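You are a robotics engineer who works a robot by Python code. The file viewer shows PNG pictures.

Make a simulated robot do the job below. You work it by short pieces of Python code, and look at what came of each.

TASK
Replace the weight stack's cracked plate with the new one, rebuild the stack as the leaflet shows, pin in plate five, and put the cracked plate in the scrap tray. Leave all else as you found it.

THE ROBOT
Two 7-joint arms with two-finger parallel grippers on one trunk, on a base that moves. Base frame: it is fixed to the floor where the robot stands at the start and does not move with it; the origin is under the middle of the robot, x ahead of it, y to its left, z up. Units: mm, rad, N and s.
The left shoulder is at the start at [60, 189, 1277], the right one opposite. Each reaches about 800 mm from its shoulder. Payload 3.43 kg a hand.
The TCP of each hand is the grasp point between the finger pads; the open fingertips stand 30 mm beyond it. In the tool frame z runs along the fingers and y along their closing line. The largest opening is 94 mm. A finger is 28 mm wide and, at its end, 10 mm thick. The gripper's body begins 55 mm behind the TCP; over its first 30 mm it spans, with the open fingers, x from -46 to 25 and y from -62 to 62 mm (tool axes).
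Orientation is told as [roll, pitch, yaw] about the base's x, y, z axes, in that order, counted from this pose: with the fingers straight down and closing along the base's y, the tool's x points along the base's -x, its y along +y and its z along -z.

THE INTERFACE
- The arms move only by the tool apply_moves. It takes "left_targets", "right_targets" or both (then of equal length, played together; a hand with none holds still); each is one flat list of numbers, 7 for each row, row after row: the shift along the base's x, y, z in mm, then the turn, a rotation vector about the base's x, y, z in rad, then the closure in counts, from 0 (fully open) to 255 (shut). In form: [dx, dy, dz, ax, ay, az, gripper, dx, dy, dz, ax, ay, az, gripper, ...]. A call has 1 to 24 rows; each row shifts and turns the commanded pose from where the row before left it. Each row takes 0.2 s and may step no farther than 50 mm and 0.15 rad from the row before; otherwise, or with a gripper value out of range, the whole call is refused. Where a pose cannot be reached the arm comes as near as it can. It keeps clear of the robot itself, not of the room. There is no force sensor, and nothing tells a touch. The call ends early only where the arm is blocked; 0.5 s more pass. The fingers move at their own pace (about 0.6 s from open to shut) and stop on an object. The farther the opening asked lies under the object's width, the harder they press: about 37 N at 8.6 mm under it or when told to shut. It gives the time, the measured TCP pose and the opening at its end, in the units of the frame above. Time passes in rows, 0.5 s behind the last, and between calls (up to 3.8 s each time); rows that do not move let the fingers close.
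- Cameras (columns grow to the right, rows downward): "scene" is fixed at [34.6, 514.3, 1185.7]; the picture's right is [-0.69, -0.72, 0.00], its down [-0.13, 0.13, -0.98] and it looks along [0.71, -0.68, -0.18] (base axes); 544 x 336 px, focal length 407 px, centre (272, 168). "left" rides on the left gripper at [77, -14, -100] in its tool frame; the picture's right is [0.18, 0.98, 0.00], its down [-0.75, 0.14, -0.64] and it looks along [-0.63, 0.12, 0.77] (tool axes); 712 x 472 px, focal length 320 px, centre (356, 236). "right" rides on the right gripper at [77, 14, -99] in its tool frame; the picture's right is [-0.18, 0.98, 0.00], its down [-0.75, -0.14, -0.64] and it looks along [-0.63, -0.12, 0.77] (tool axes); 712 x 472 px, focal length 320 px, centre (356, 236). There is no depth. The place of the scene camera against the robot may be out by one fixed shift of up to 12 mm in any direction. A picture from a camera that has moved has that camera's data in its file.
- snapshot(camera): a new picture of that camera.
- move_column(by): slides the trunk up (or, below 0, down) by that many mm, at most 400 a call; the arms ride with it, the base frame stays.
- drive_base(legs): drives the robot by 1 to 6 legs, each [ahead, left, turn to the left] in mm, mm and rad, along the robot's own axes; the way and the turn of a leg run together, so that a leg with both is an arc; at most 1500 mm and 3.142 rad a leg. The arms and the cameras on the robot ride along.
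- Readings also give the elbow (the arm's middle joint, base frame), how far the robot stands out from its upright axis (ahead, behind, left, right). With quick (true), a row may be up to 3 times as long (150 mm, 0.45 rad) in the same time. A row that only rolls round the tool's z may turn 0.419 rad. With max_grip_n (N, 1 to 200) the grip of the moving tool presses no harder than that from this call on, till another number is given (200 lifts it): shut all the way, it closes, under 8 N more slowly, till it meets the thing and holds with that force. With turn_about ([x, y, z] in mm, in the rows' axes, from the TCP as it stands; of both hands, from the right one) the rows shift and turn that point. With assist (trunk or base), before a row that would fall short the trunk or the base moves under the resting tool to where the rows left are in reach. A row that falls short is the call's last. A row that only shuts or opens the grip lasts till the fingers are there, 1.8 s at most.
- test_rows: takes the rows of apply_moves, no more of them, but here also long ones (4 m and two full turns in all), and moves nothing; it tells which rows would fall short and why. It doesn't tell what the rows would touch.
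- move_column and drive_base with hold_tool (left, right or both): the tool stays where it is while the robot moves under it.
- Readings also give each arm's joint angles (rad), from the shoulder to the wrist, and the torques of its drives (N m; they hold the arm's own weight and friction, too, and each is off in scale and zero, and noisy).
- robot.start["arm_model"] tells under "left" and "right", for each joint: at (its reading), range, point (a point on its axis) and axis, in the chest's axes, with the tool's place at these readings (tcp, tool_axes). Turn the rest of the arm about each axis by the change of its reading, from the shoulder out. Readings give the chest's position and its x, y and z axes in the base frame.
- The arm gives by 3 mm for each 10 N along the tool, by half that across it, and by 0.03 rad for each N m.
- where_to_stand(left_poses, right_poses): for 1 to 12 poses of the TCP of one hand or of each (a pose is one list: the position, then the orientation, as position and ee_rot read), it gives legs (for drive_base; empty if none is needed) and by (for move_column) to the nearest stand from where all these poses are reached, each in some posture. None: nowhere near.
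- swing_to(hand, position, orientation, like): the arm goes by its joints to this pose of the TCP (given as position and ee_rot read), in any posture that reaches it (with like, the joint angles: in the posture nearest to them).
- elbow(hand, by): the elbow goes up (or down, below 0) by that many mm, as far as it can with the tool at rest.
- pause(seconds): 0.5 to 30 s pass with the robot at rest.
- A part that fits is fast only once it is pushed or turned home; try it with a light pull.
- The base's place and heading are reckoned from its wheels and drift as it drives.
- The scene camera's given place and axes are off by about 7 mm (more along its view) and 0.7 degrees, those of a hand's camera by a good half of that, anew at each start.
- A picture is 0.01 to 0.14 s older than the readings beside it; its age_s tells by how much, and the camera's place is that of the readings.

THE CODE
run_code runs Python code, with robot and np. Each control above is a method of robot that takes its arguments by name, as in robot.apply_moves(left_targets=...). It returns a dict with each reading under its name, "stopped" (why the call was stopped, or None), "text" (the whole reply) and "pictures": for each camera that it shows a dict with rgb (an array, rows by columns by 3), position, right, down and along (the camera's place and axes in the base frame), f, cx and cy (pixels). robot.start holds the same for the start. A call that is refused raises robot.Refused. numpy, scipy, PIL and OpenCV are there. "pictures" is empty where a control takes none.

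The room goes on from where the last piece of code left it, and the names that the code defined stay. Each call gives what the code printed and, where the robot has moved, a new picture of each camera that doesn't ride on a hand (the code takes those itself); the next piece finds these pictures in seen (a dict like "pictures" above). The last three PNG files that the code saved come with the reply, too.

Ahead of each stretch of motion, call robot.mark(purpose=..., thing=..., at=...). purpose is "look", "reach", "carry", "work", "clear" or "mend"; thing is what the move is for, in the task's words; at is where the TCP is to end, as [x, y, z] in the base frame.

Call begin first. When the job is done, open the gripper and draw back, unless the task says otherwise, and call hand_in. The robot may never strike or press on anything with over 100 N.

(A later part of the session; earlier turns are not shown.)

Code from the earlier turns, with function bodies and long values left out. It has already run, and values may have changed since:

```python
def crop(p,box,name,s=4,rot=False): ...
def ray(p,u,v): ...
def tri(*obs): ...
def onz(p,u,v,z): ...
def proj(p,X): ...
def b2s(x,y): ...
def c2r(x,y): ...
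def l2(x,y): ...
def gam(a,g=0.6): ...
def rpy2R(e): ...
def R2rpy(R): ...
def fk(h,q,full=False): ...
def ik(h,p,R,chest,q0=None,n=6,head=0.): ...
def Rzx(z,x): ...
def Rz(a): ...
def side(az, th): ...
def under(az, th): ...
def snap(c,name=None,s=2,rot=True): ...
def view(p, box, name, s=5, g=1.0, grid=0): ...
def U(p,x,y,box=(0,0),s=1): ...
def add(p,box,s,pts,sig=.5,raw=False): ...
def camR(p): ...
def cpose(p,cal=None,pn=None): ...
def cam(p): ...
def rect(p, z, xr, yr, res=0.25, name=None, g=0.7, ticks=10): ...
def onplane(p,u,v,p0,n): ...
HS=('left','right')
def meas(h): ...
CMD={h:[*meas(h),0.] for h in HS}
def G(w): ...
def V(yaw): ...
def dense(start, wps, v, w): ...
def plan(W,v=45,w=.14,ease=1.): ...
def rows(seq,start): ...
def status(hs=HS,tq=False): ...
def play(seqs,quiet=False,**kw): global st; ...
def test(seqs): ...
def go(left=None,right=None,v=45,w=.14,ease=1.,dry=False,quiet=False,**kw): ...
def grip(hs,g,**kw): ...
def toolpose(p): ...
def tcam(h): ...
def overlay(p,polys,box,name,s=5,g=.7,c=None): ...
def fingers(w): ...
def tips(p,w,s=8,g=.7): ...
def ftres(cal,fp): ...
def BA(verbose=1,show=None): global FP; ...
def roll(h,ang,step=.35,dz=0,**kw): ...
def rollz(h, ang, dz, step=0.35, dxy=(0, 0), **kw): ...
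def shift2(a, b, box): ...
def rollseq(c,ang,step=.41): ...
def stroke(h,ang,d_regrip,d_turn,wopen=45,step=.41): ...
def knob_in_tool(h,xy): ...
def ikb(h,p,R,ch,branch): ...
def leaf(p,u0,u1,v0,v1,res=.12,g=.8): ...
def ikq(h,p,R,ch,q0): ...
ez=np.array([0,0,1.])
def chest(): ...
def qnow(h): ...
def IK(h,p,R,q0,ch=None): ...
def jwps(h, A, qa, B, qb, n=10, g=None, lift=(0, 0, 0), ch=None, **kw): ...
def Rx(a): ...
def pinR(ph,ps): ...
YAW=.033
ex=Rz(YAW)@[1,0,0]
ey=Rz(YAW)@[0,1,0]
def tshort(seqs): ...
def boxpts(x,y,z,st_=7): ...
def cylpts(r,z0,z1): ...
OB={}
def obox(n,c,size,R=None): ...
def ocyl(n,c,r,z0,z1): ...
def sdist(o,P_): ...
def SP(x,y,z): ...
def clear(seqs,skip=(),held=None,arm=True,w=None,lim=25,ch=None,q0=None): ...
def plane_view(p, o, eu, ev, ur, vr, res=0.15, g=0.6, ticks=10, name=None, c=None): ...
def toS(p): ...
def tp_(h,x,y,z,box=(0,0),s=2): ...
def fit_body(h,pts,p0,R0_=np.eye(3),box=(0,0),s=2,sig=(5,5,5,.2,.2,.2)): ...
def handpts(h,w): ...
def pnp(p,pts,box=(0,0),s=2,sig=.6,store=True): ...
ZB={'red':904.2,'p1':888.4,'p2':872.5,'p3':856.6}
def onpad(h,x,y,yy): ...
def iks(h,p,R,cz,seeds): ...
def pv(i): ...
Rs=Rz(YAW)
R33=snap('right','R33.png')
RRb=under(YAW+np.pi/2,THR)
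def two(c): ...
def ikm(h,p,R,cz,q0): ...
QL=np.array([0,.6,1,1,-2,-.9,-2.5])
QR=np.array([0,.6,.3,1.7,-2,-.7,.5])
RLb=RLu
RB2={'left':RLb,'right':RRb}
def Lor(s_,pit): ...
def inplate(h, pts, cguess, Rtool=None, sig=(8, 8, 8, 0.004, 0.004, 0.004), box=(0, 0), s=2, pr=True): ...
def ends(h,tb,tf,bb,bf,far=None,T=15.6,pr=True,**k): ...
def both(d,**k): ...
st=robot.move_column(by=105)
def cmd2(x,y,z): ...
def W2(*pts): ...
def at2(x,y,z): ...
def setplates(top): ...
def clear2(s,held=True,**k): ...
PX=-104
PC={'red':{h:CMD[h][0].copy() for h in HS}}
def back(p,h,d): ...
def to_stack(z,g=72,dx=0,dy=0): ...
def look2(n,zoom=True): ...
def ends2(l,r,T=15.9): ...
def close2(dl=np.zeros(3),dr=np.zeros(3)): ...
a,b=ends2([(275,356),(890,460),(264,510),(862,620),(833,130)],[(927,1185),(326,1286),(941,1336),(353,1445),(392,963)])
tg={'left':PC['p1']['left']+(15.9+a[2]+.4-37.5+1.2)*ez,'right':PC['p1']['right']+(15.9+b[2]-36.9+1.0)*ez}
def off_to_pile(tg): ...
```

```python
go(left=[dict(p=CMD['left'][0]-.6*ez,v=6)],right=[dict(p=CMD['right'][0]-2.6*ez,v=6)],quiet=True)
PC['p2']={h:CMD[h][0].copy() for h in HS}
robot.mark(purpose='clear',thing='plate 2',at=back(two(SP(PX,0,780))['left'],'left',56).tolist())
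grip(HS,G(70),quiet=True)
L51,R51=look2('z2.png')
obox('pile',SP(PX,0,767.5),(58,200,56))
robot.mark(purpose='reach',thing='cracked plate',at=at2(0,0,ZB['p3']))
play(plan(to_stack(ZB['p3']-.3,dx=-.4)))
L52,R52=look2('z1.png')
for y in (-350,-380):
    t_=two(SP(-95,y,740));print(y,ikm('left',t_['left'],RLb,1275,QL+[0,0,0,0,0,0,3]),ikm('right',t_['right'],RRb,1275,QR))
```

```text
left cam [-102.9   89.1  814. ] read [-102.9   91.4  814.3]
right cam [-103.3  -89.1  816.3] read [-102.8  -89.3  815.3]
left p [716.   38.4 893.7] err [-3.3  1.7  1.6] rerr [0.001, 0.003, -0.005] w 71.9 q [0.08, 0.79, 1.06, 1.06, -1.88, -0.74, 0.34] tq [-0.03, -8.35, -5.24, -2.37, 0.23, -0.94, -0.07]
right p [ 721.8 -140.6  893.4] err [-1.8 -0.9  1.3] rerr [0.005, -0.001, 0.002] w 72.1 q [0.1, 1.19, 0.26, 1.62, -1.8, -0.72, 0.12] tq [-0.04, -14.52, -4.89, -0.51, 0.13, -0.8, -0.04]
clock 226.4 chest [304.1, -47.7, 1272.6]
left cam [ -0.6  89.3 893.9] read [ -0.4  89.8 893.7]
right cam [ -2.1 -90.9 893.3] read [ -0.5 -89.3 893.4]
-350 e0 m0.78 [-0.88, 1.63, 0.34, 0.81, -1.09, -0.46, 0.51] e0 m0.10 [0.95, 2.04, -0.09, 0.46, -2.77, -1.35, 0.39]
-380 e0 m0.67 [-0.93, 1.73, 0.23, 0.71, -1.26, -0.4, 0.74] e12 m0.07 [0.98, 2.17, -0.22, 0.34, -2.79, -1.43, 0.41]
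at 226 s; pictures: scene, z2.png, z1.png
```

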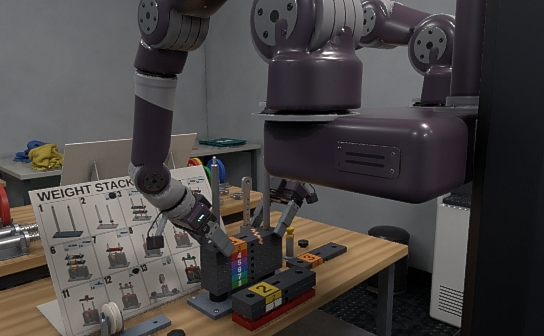

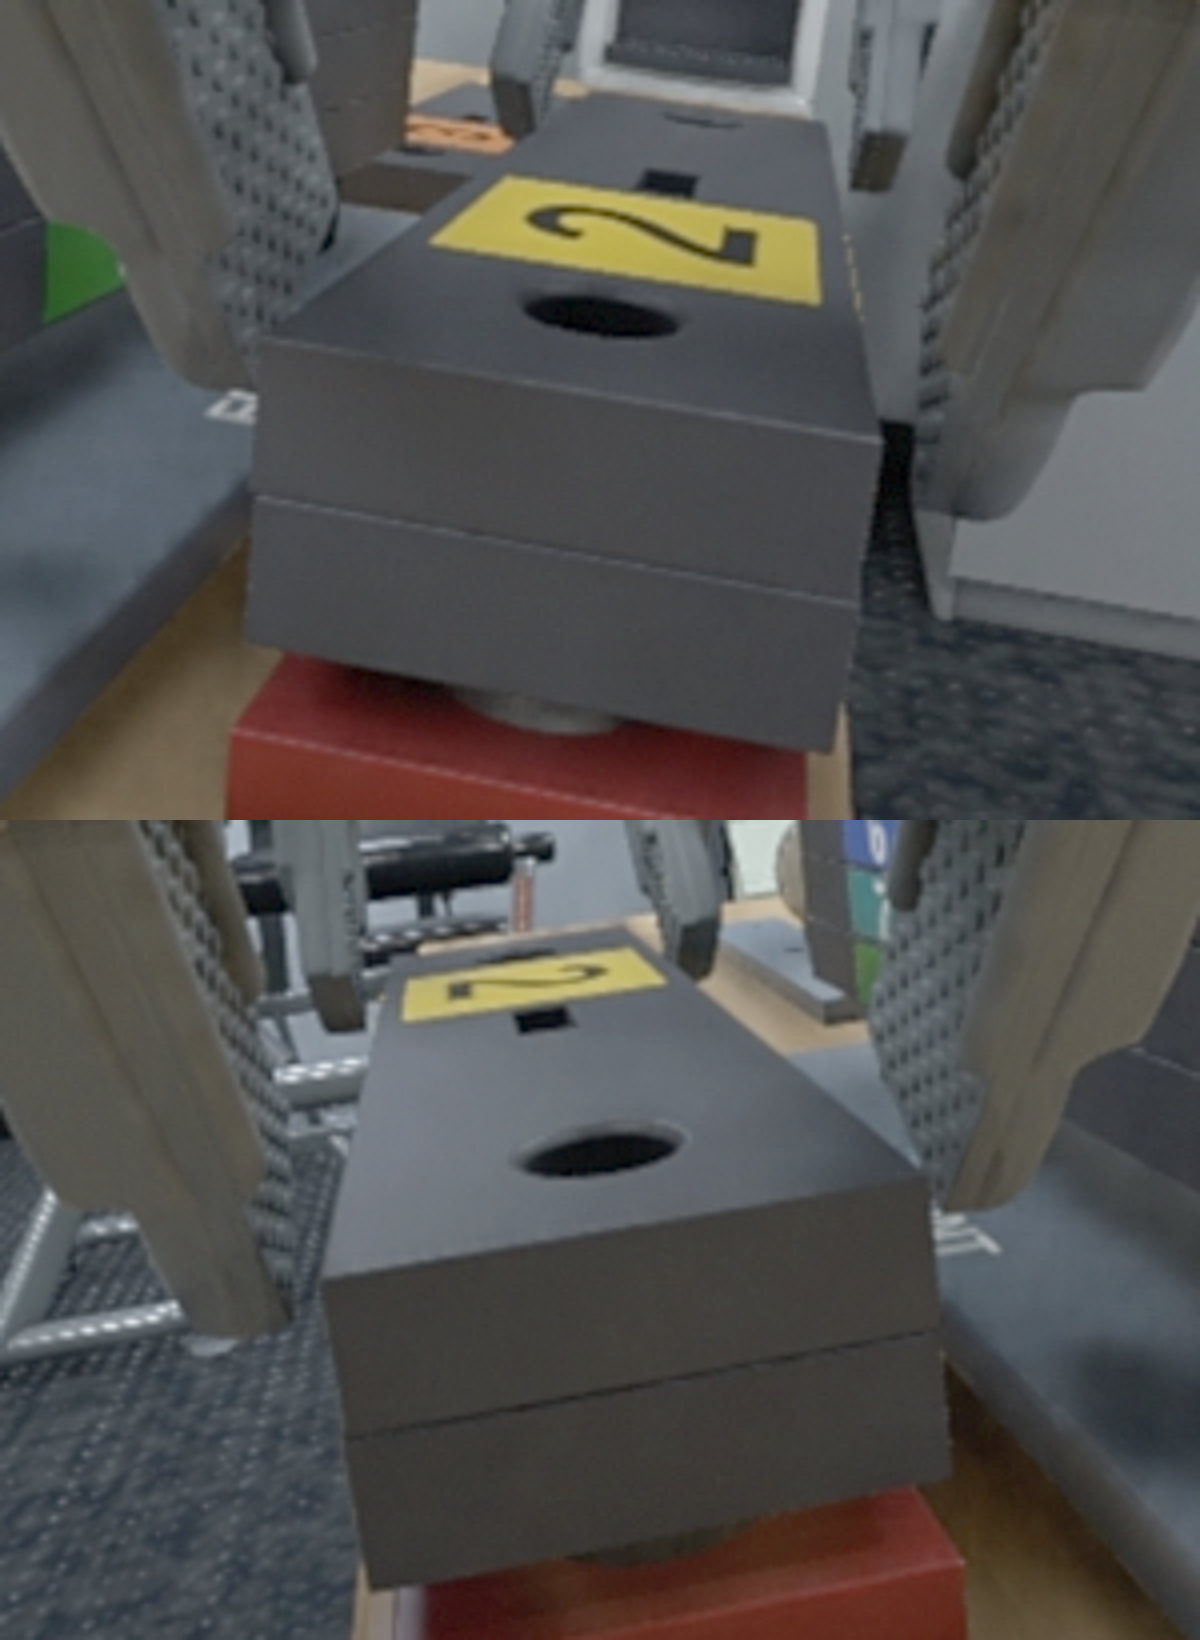

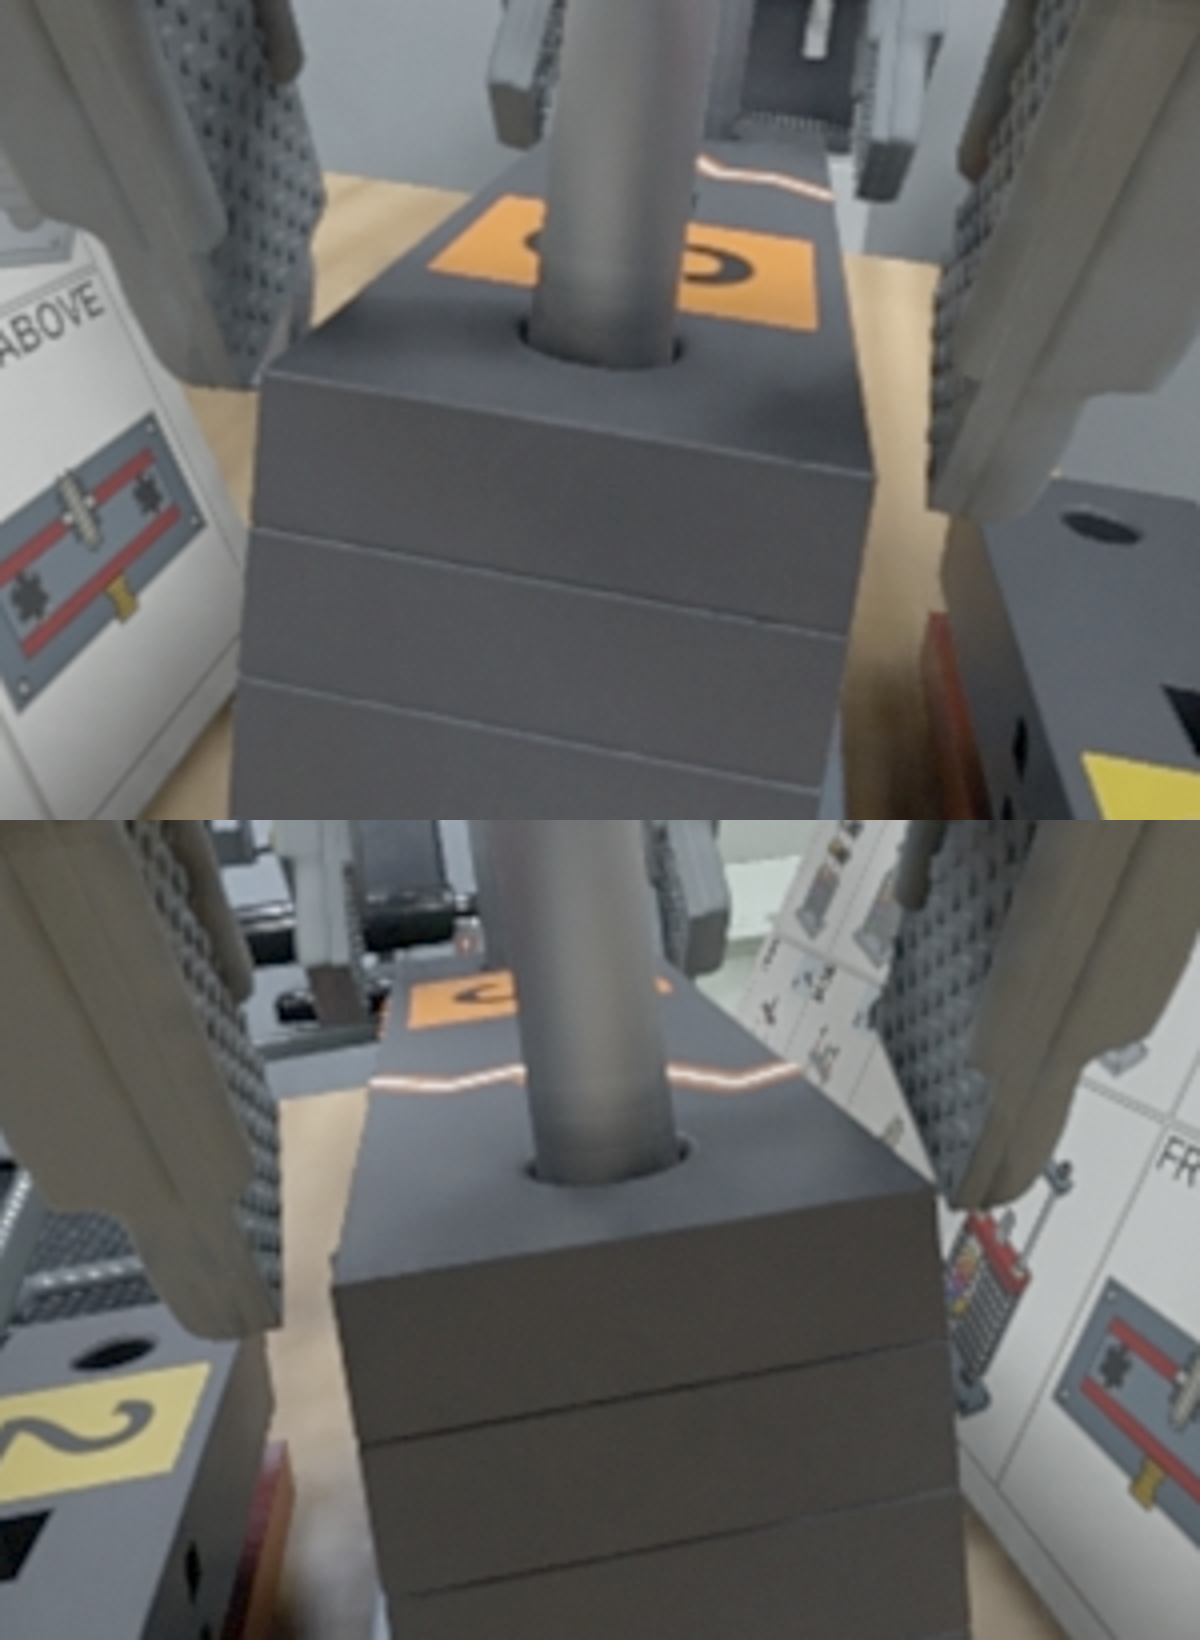

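```python
a,b=ends2([(262,372),(875,475),(253,528),(849,637),(826,136)],[(936,1185),(334,1287),(947,1338),(360,1445),(398,962)])
setplates(ZB['p3'])
def off_to(x,y,z):
    W=W2((-.9,0,1088,dict(r=12,v=30)),(-58,0,1090,dict(r=22,v=32)),(x,y*.9,930,dict(r=70,v=44)),(x,y,z+60,dict(r=30,v=44)),(x,y,z+10,dict(v=36)))
    for h in HS: W[h]=[dict(p=CMD[h][0]+8*ez,v=12)]+W[h]
    return W
for x,y in ((-100,-345),(-100,-355)):
    s=plan(off_to(x,y,739));test(s);clear2(s,skip=(('held','rodL'),('held','rodR')))
    print(tshort({h:[[cmd2(x,y,735)[h],RB2[h],255]] for h in HS}))
```

```text
left tcp in plate [ 0.1 92.3 37.8] plate turn (stack axes) [-0.0, 0.002, 0.002] res 0.4
right tcp in plate [ -0.3 -92.5  37.3] plate turn (stack axes) [-0.0, 0.0, -0.003] res 0.2
23 rows: every row is in reach
left 23 rows; near: {'camera/pile': (2.9, 23), 'held/plates': (5.5, 1), 'body/rodL': (6.2, 1), 'finger/plates': (9.5, 1), 'held/table': (9.8, 23), 'finger/table': (13.8, 23), 'finger/rodL': (18.4, 2), 'finger/rodR': (22.1, 14), 'finger/new': (23.0, 23), 'body/rodR': (24.6, 16)} ik 0.0 [-0.88, 1.46, 0.73, 0.51, -1.25, -0.43, 0.69]
right 23 rows; near: {'body/rodR': (6.5, 5), 'finger/plates': (9.5, 1), 'finger/table': (13.8, 23), 'finger/rodR': (19.9, 2)} ik 0.0 [0.95, 1.9, -0.09, 0.75, -2.75, -1.21, 0.33]
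every row is in reach
24 rows: every row is in reach
left 24 rows; near: {'held/plates': (5.1, 1), 'body/rodL': (6.2, 1), 'finger/plates': (9.1, 1), 'camera/pile': (9.6, 24), 'held/table': (9.8, 24), 'finger/table': (13.8, 24), 'finger/rodL': (18.4, 2), 'finger/rodR': (21.5, 15), 'finger/new': (23.0, 24), 'body/rodR': (24.2, 16)} ik 0.0 [-0.9, 1.49, 0.67, 0.51, -1.28, -0.41, 0.74]
right 24 rows; near: {'body/rodR': (6.5, 5), 'finger/plates': (9.1, 1), 'finger/table': (13.8, 24), 'finger/rodR': (19.9, 2)} ik 0.0 [0.96, 1.96, -0.12, 0.66, -2.76, -1.28, 0.35]
every row is in reach
at 226 s; pictures: scene
```

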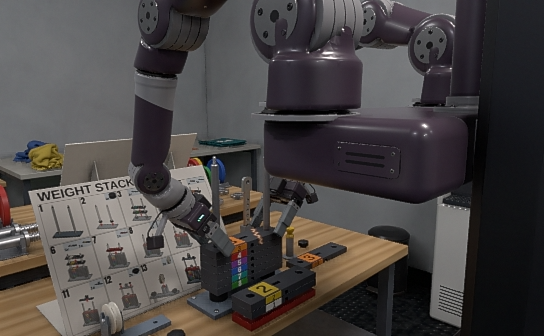

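```python
print(tshort({h:[[cmd2(-100,-372,735)[h],RB2[h],255]] for h in HS}))
close2()
G3={h:CMD[h][0].copy() for h in HS}
CX,CY=-100,-360
robot.mark(purpose='carry',thing='cracked plate',at=at2(CX,CY,739.5))
s=plan(off_to(CX,CY,738.5),ease=1.5);print(len(s['left']))
# split where the plate is clear of the rods, so that a call never ends in mid-air at speed
play(s) if len(s['left'])<=24 else play(plan(off_to(CX,CY,738.5),ease=1.))
L53,R53=look2('z1.png')
```

```text
right hand would fall short: row 1 (row 1: the arm is stretched; short by 12.0 mm and 0.0 rad; the last pose is in reach with the trunk moved by -100.0 mm; with assist the robot looks for a place from which the rows are in reach)
left p [716.2  38.5 893.9] err [-3.1  1.8  1.8] rerr [-0.005, -0.002, -0.006] w 57.8 q [0.09, 0.79, 1.06, 1.06, -1.88, -0.74, 0.33] tq [0.95, -8.11, -5.74, -3.29, 0.21, -0.44, 0.04]
right p [ 721.6 -140.6  893.5] err [-2.  -0.9  1.4] rerr [0.005, -0.001, 0.001] w 58.0 q [0.1, 1.18, 0.26, 1.62, -1.79, -0.72, 0.11] tq [0.07, -13.75, -4.69, -0.09, -0.3, -0.68, 0.01]
clock 227.3 chest [304.2, -47.8, 1272.6]
24
left p [ 628.6 -324.4  782.3] err [-3.1  1.9 -2. ] rerr [0.009, 0.001, -0.003] w 57.8 q [-0.91, 1.46, 0.7, 0.52, -1.26, -0.4, 0.73] tq [-0.49, -13.22, -8.13, -7.78, 0.34, -2.58, -0.08]
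right p [ 635.4 -504.4  784.7] err [-0.6 -1.6  0.4] rerr [0.011, 0.001, 0.002] w 58.0 q [0.96, 1.92, -0.03, 0.58, -2.77, -1.31, 0.36] tq [-0.48, -17.06, -7.04, -3.88, 0.73, -1.04, 0.02]
clock 232.7 chest [303.1, -52.2, 1267.6]
left cam [-100.2 -271.1  783.7] read [ -99.8 -270.   782.3]
right cam [-101.6 -450.4  784.9] read [ -98.9 -450.1  784.7]
at 233 s; pictures: scene, z1.png
```

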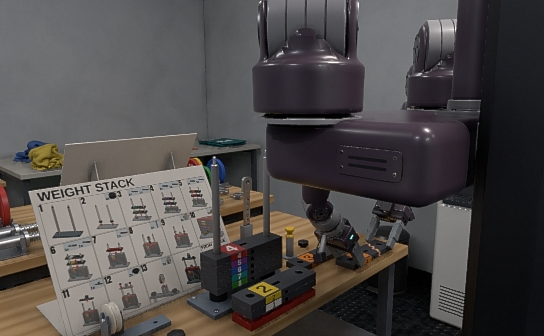

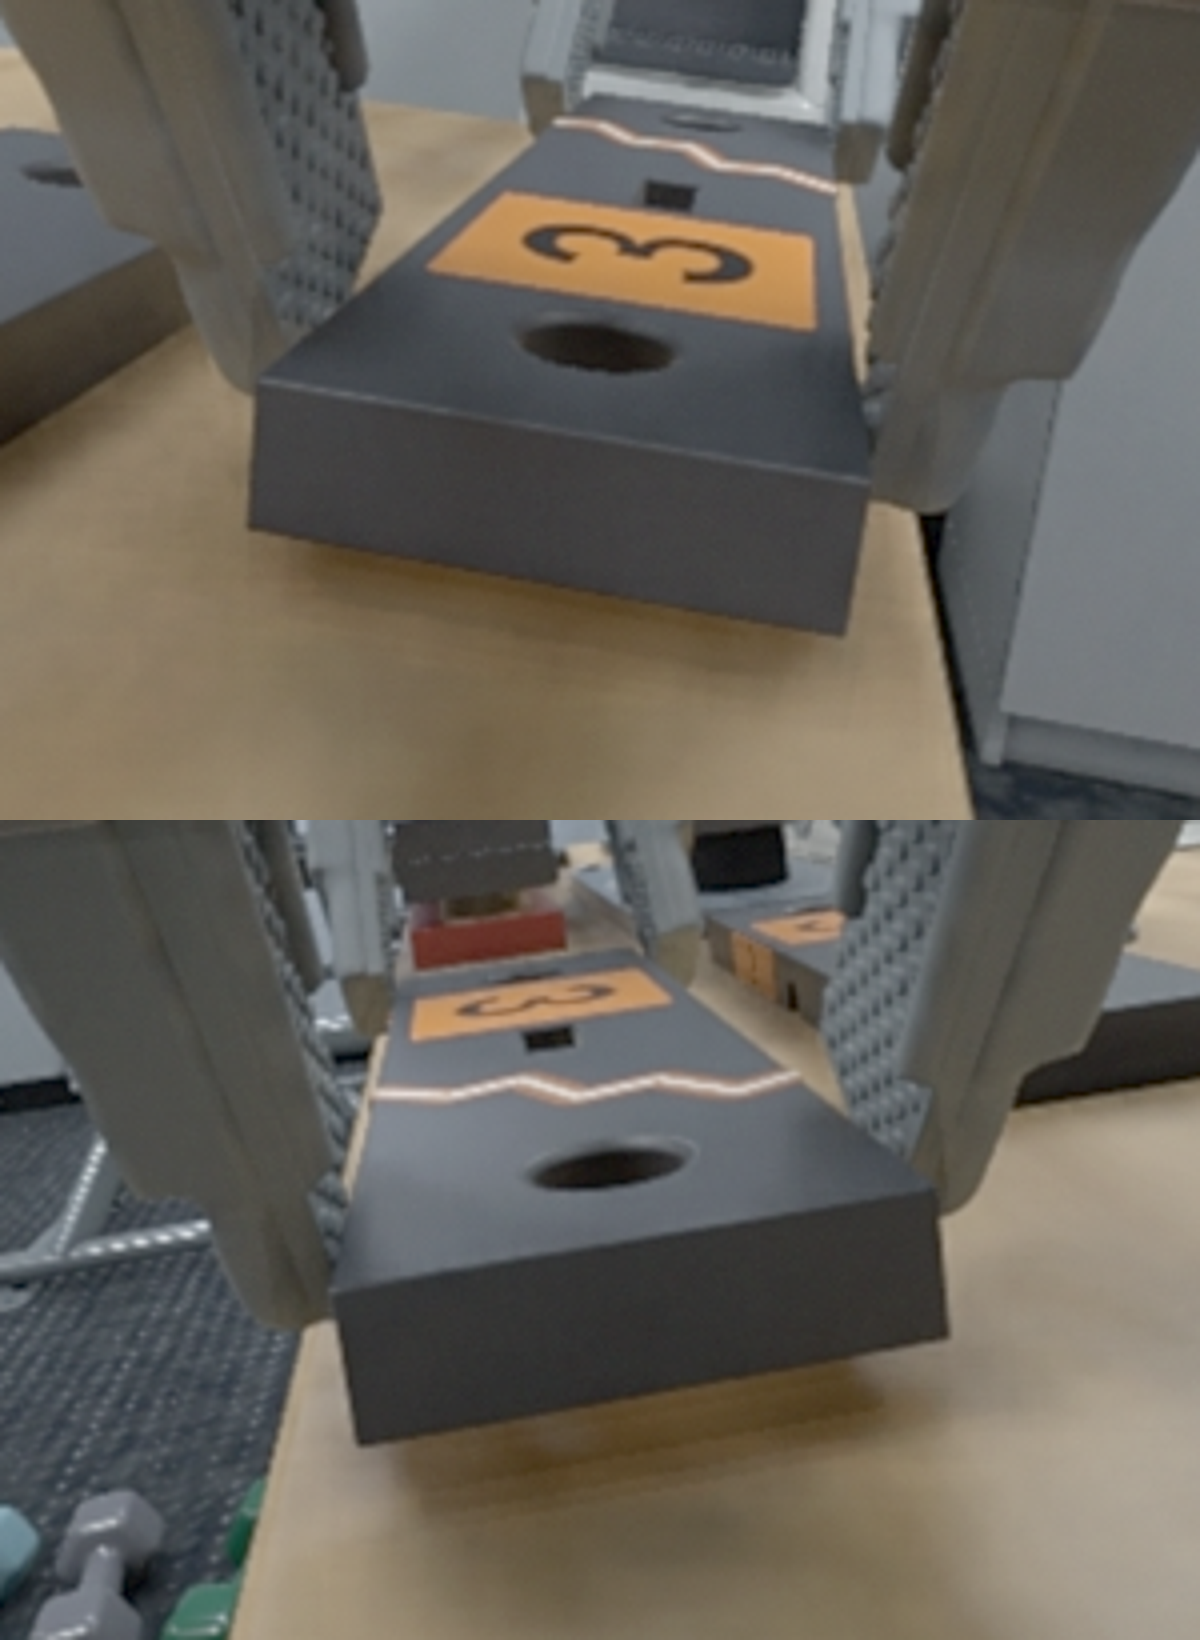

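```python
s=plan({'left':[dict(p=CMD['left'][0]-6.6*ez,v=6)],'right':[dict(p=CMD['right'][0]-8.2*ez,v=6)]});txt=tshort(s);print(txt)
assert 'every row' in txt
play(s)
L54,R54=look2('z1.png')
```

```text
every row is in reach
left p [ 629.1 -326.2  778.3] err [-2.6  0.1  0.6] rerr [0.009, -0.002, -0.005] w 57.8 q [-0.9, 1.49, 0.67, 0.51, -1.28, -0.41, 0.74] tq [0.15, -12.98, -8.31, -8.15, 0.46, -2.18, 0.01]
right p [ 634.6 -504.6  777.1] err [-1.4 -1.8  1. ] rerr [0.011, -0.0, -0.001] w 58.0 q [0.96, 1.99, -0.08, 0.51, -2.77, -1.35, 0.37] tq [-0.11, -16.26, -7.01, -3.94, 0.19, -1.06, -0.02]
clock 233.5 chest [303.1, -52.0, 1267.7]
left cam [ -98.3 -271.7  778.4] read [ -99.3 -271.8  778.3]
right cam [-100.4 -450.9  775.9] read [ -99.7 -450.3  777.1]
at 234 s; pictures: scene, z1.png
```

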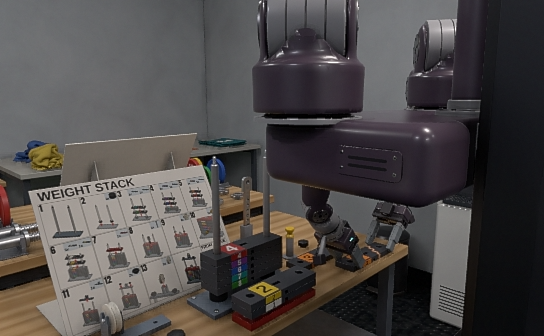

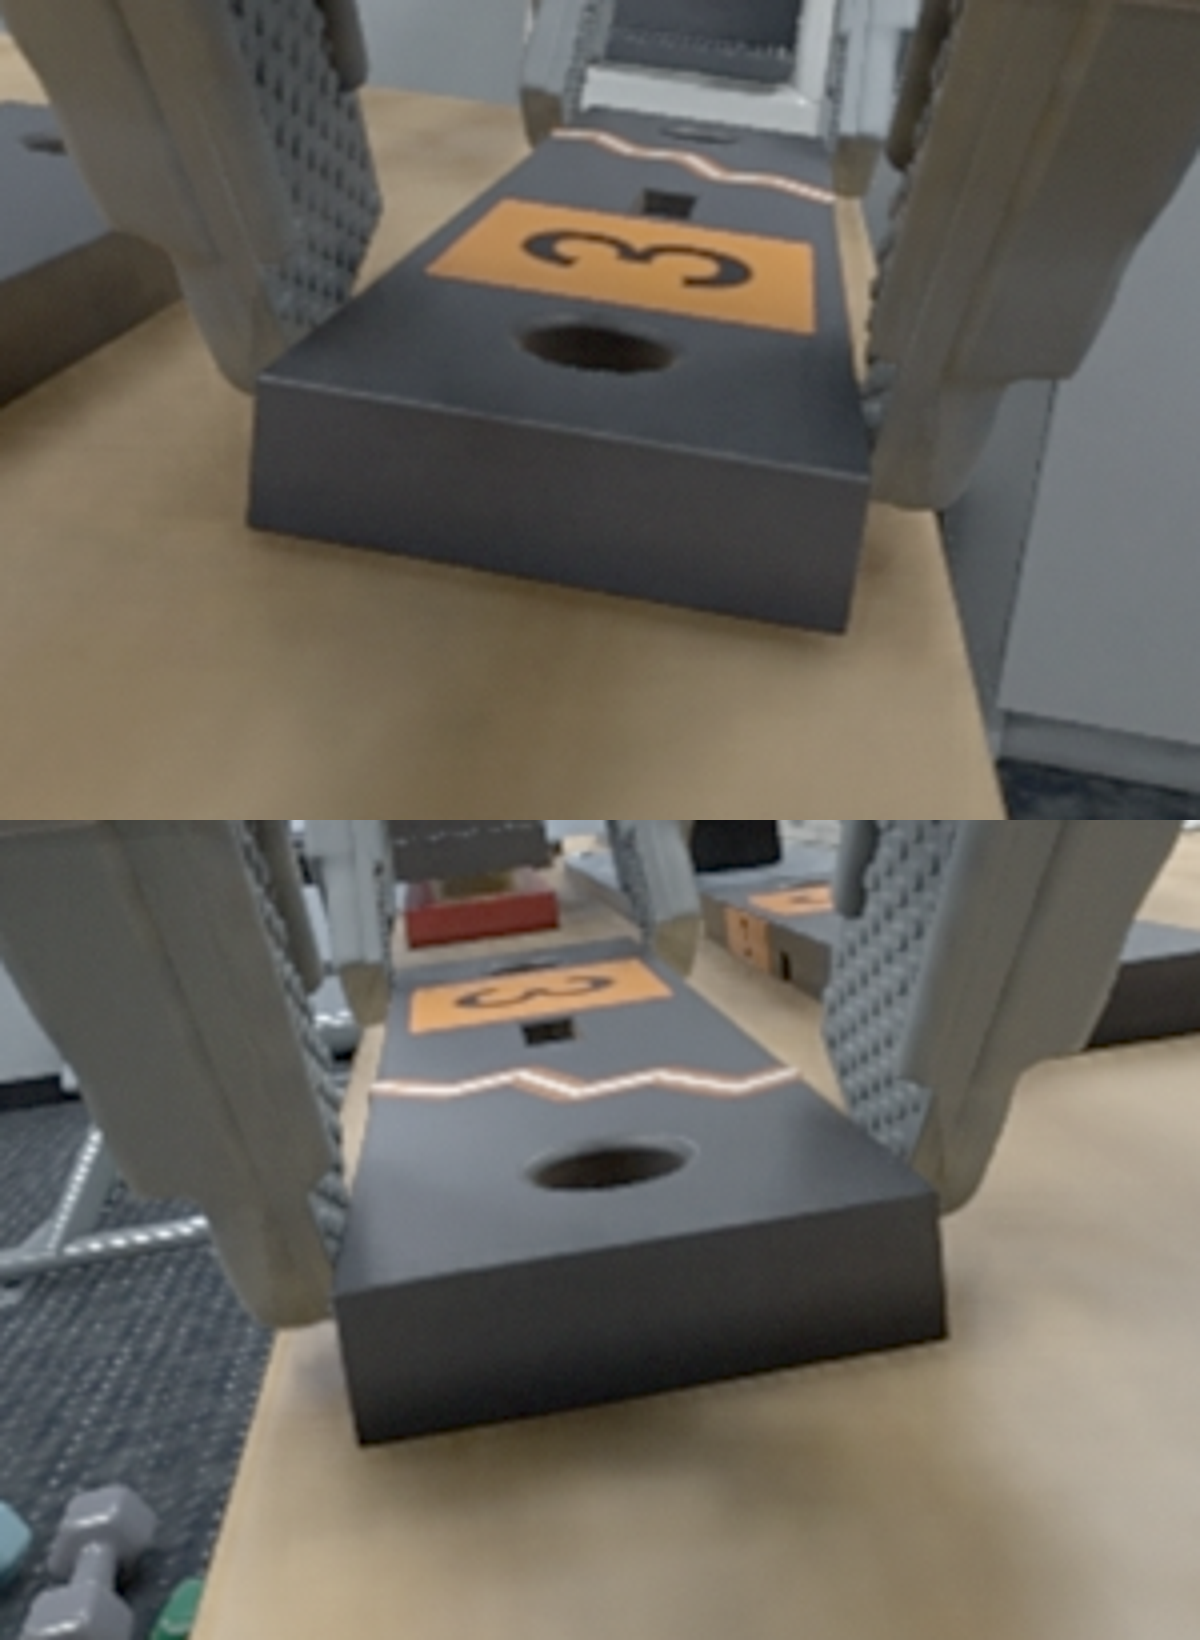

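```python
THC=np.radians(74);RC=under(YAW+np.pi/2,THC);ZC=14*np.cos(THC)+30*np.sin(THC)+3.8;YC=-5
print([toS(onz(*U(R33,*xy,(0,0),2),755.6)) for xy in ((638,749),(746,729))])
cB=np.array([722.5,-321,739.7]);tB=cB+YC*ey+ZC*ez;OFFR=np.array([-2,-1,1.])
obox('cracked',SP(-99.5,-361,747.6),(58,200,16))
PC['new']={h:PC['p2'][h]+15.9*ez for h in HS};PC['new']['left']=PC['new']['left']+1.8*ez
Lwait=back(PC['new']['left'],'left',58)
W={'left':[dict(p=CMD['left'][0]+85*ez-10*ey,r=40,v=36),dict(p=Lwait-60*ey+12*ez,r=40),dict(p=Lwait,g=G(72))],
   'right':[dict(p=CMD['right'][0]+62*ez+15*ey,R=under(YAW+np.pi/2,np.radians(56)),r=35,v=30),dict(p=tB-OFFR+45*ez-12*ey,R=RC,r=25,g=G(74)),dict(p=tB-OFFR+12*ez,v=24),dict(p=tB-OFFR,v=10)]}
robot.mark(purpose='clear',thing='cracked plate',at=(meas('right')[0]+62*ez).tolist())
grip(HS,G(72),quiet=True)
L55=snap('left');R55=snap('right')
s=plan(W);test(s);clear(s)
```

```text
[array([ -37.5, -170.5,  755.6]), array([  19.4, -170.6,  755.6])]
13 rows: every row is in reach
left 13 rows; near: {'finger/cracked': (4.3, 1), 'finger/table': (14.5, 1), 'camera/pile': (15.5, 1), 'finger/new': (16.0, 1), 'finger/plates': (19.4, 7)} ik 0.0 [0.25, 0.6, 1.39, 1.14, -1.79, -0.7, 0.01]
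right 13 rows; near: {'finger/table': (3.5, 13), 'finger/cracked': (5.8, 1), 'finger/new': (6.0, 13), 'finger/pinfoot': (13.3, 13), 'finger/pinholder': (20.1, 11), 'finger/pinknob': (24.6, 11)} ik 0.0 [0.37, 1.41, 0.34, 1.2, -2.43, -0.4, 0.47]
at 235 s; pictures: scene
```

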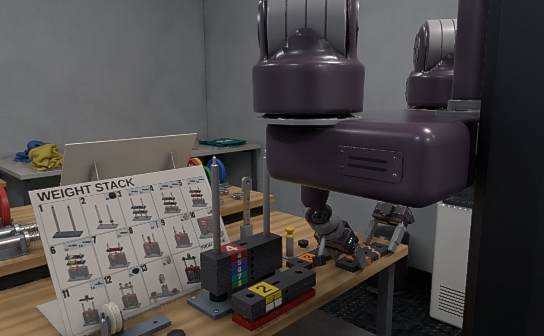

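```python
tB=tB-1.5*ex
W['right']=[W['right'][0],dict(p=tB-OFFR+48*ez-12*ey,R=RC,r=25,g=G(74)),dict(p=tB-OFFR+17*ez,v=22)]
robot.mark(purpose='reach',thing='new plate',at=tB.tolist())
play(plan(W))
R56=snap('right','R56.png');L56=snap('left','L56.png');print(toolpose(R56)[0],tB)
```

```text
left p [611.8  71.8 875.9] err [-2.2  1.2  0.8] rerr [-0.001, 0.002, 0.001] w 72.0 q [0.26, 0.67, 1.4, 1.09, -1.78, -0.7, -0.02] tq [-0.21, -6.34, -3.76, -0.83, -0.02, -1.03, -0.07]
right p [ 721.2 -326.1  791.6] err [-2.  -1.1 -0.6] rerr [0.002, 0.002, 0.005] w 74.4 q [0.38, 1.46, 0.23, 1.29, -2.39, -0.38, 0.42] tq [-0.73, -14.41, -5.34, -1.33, 0.01, -0.33, 0.01]
clock 238.9 chest [304.0, -48.4, 1286.3]
[ 720.9 -326.   794. ] [ 721.2 -326.   776.2]
at 239 s; pictures: scene, R56.png, L56.png
```

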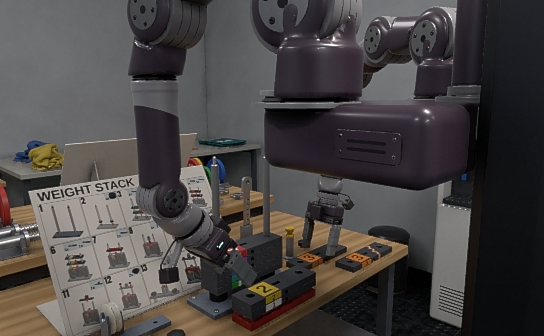

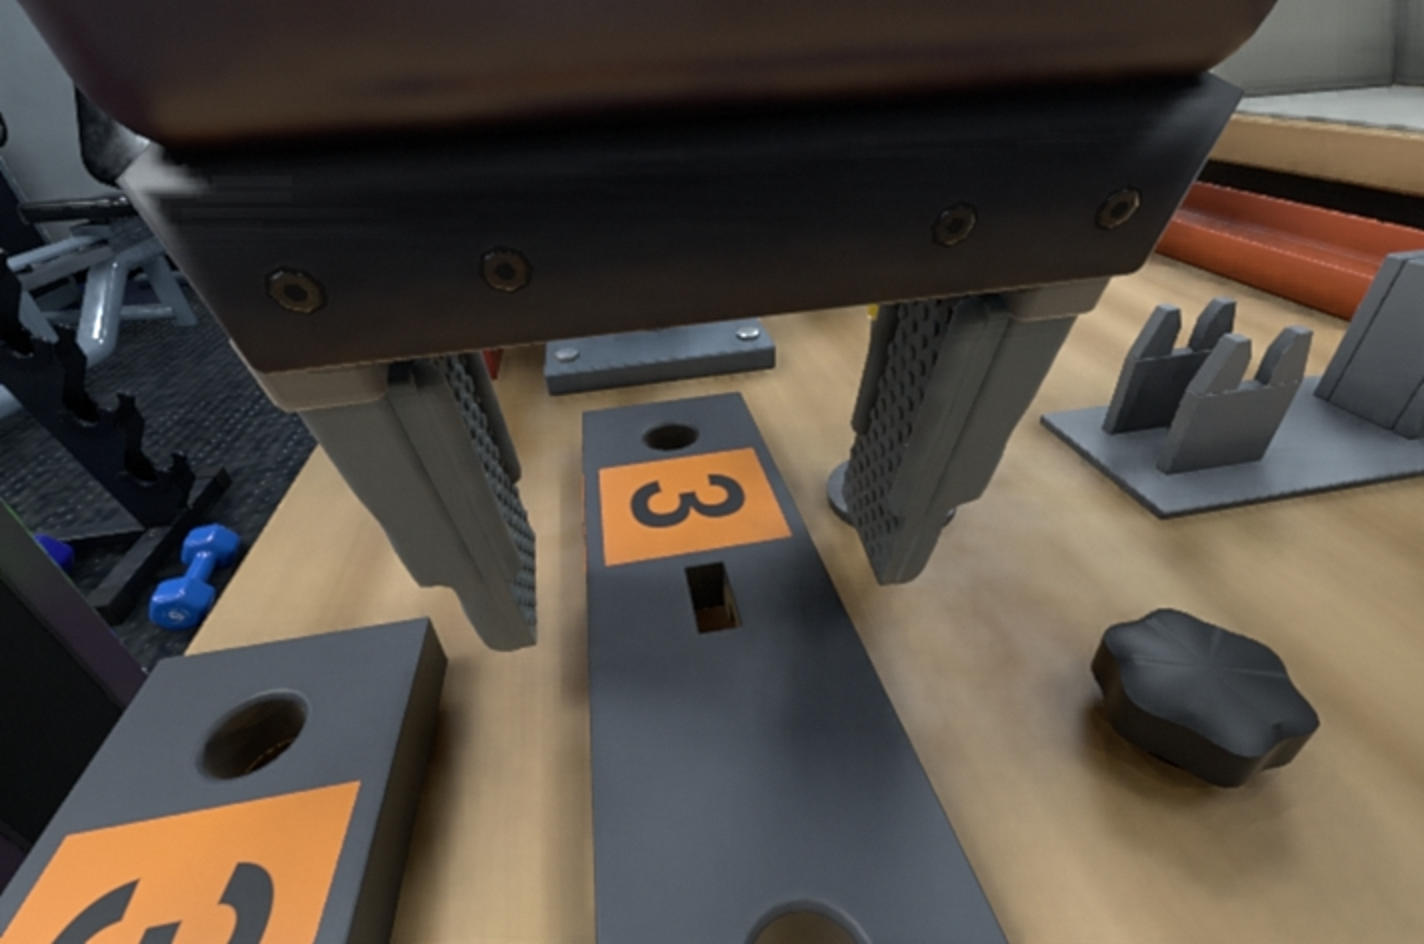

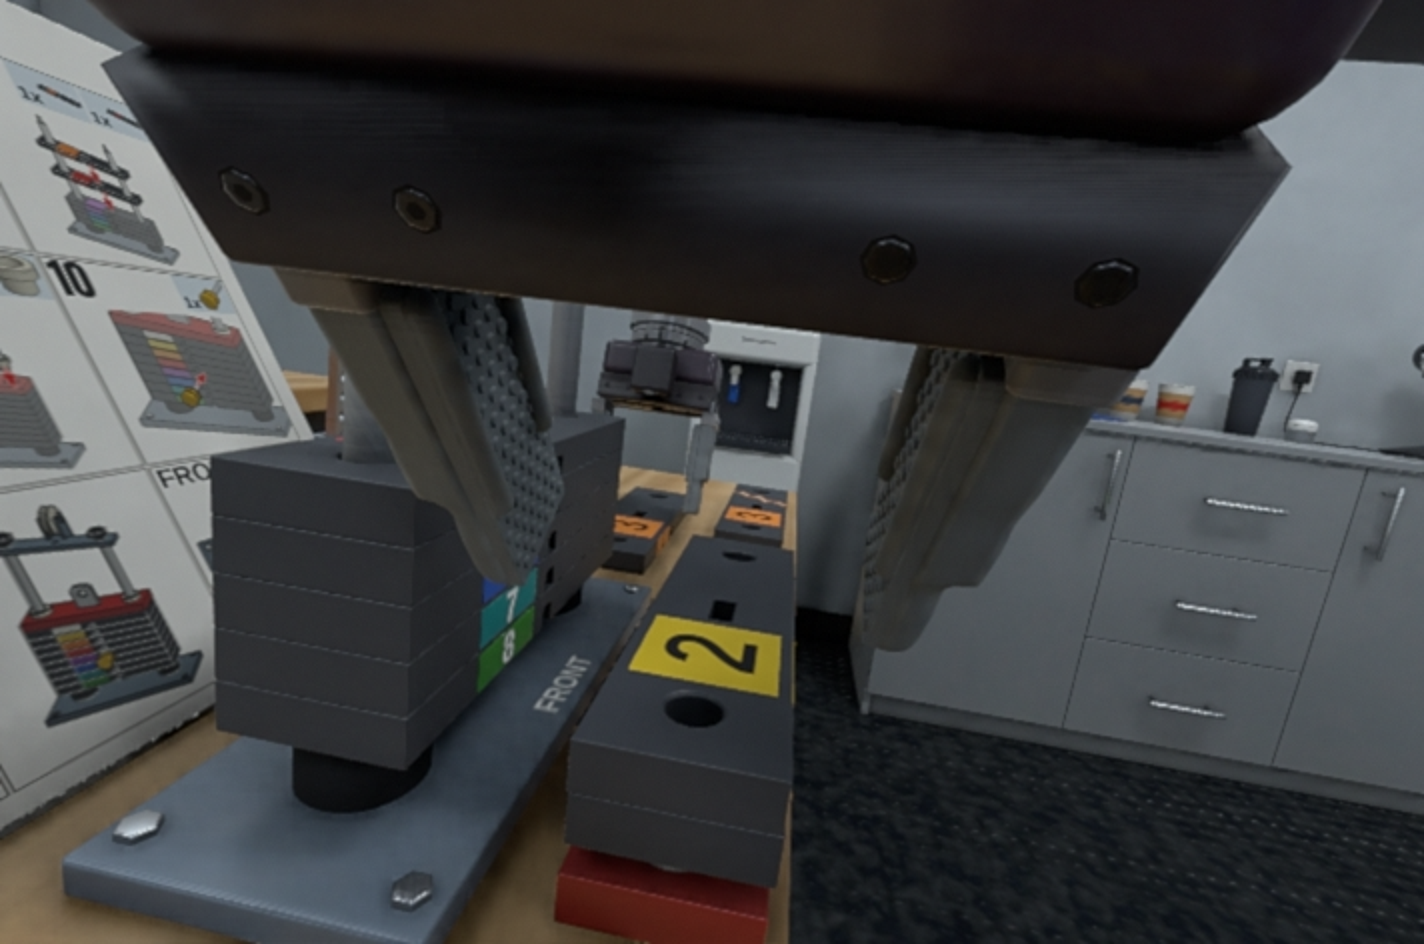

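```python
T=15.9
r=inplate('right',[((-29,100,T),(583,412)),((29,100,T),(741,393)),((-5,11,T),(686,566)),((5,11,T),(723,562)),((5,-11,T),(741,628)),((-5,-11,T),(699,633))],(0,-5,53),Rtool=RC,sig=(8,8,3,.004,.004,.02))
print([toS(onz(*U(R56,*xy,(0,0),2),755.6)) for xy in ((583,412),(741,393),(597,940),(1003,940))])
```

```text
right tcp in plate [-1.6 -7.3 54.7] plate turn (stack axes) [0.001, 0.004, -0.005] res 0.8
[array([ -38.1, -161.8,  755.6]), array([  21.5, -162.9,  755.6]), array([ -37.3, -332.7,  755.6]), array([  22. , -344.3,  755.6])]
at 239 s; pictures: none, as the robot has not moved
```

```python
go(right=[dict(p=CMD['right'][0]+1.2*ex+2*ey-16.5*ez,v=10)],quiet=True)
grip('right',255);assert 56.5<st['right_grip_width']<59.5
R57=snap('right','R57.png');NEWgrip=CMD['right'][0].copy()
HC=(boxpts((-29,29),(-100,100),(0,16),6)-np.array([0,-5,36.5]))@Rs.T@RC
OB.pop('new')
tP=SP(PX+.3,-.3+YC,795.5+36.5)-np.array([-2.6,-1,1.])
W={'right':[dict(p=NEWgrip+14*ez,v=12),dict(p=NEWgrip+60*ez-12*ex,r=30,v=30),dict(p=SP(PX+6,-235,862),r=45,v=36),dict(p=tP+22*ez-25*ey,r=15,v=40),dict(p=tP+12*ez,v=20)]}
s=plan(W);test(s);clear(s,held=HC,w=58)
```

```text
right p [ 721.6 -322.5  775.8] err [-2.7  0.5  0.1] rerr [0.002, 0.004, 0.003] w 57.7 q [0.38, 1.52, 0.22, 1.24, -2.4, -0.38, 0.44] tq [-0.34, -15.29, -5.79, -1.76, 0.05, -0.89, -0.08]
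clock 241.1 chest [303.9, -48.6, 1286.3]
13 rows: every row is in reach
right 13 rows; near: {'held/table': (5.7, 1), 'finger/table': (9.5, 1), 'held/pile': (11.0, 13), 'held/pinfoot': (14.2, 1), 'finger/pile': (14.8, 13), 'finger/pinfoot': (19.7, 1), 'held/pinholder': (23.1, 1), 'finger/pinholder': (23.6, 1), 'finger/pinknob': (24.5, 2)} ik 0.0 [-0.44, 0.78, 1.17, 1.18, -1.21, -0.27, 0.05]
at 241 s; pictures: scene, R57.png
```

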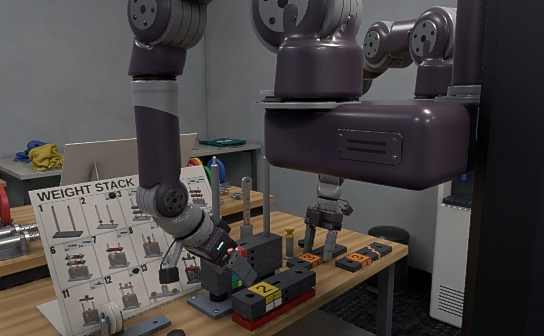

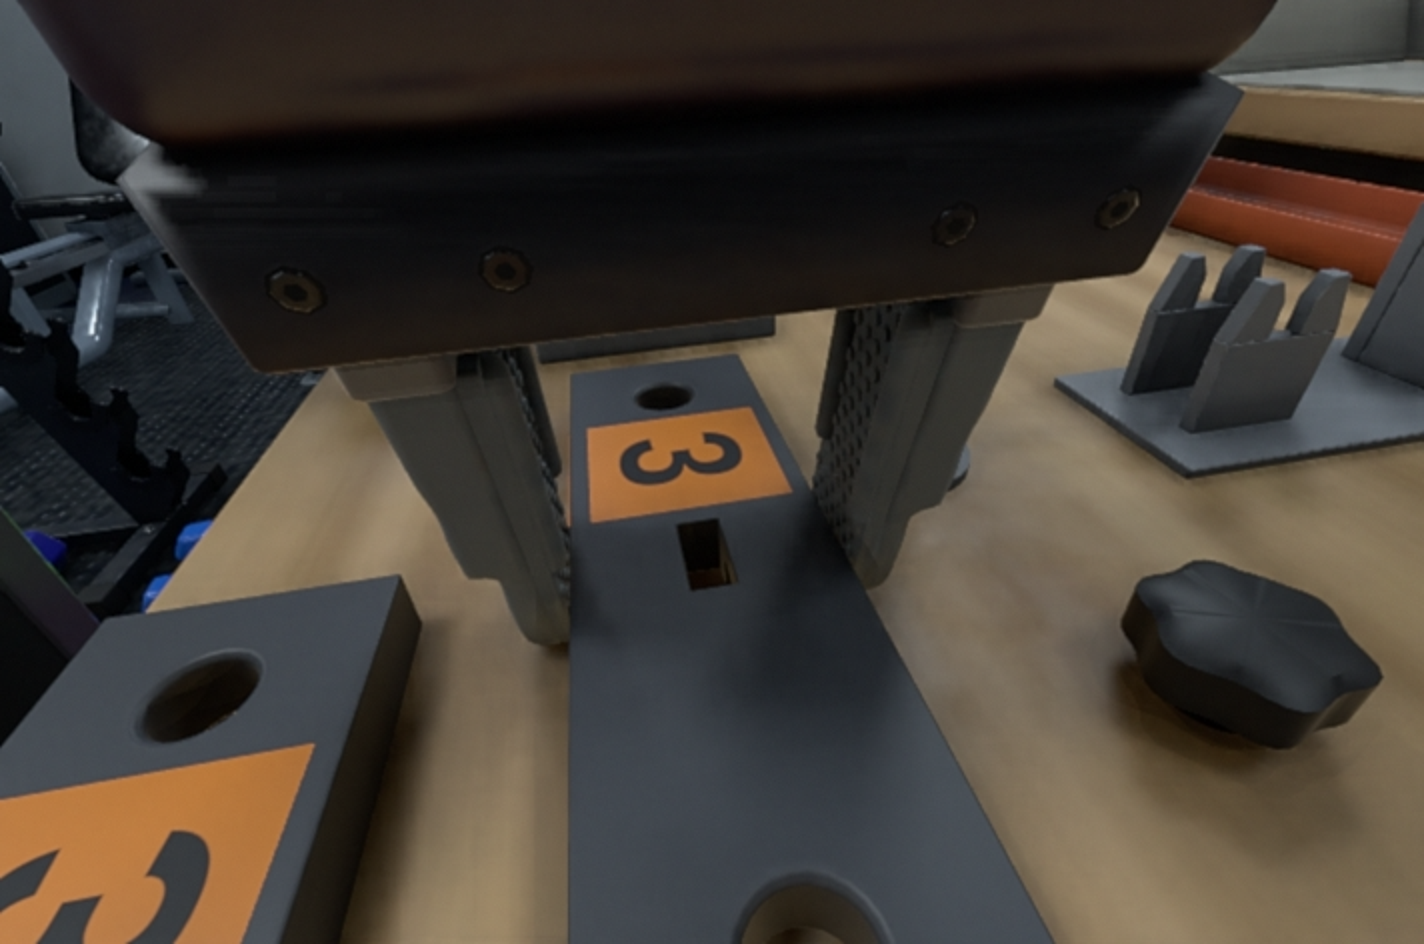

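```python
robot.mark(purpose='carry',thing='new plate',at=SP(PX,YC,832).tolist())
play(s)
R58=snap('right','R58.png');L58=snap('left');view(L58,(250,250,450,472),'z1.png',5,.65);S58=snap('scene');view(S58,(210,240,340,336),'z3.png',8,.7)
print(toS(toolpose(R58)[0]),toS(meas('right')[0]))
```

```text
right p [617.6 -59.3 843.7] err [-0.9 -0.3  0.7] rerr [0.002, 0.002, 0.005] w 57.9 q [-0.44, 0.81, 1.07, 1.28, -1.09, -0.29, -0.08] tq [-0.31, -15.05, -6.06, -1.31, 0.03, -1.2, -0.05]
clock 244.7 chest [302.5, -46.1, 1285.0]
[-103.1   -4.9  843.3] [-102.    -4.6  843.7]
at 245 s; pictures: scene, R58.png, z1.png, z3.png
```

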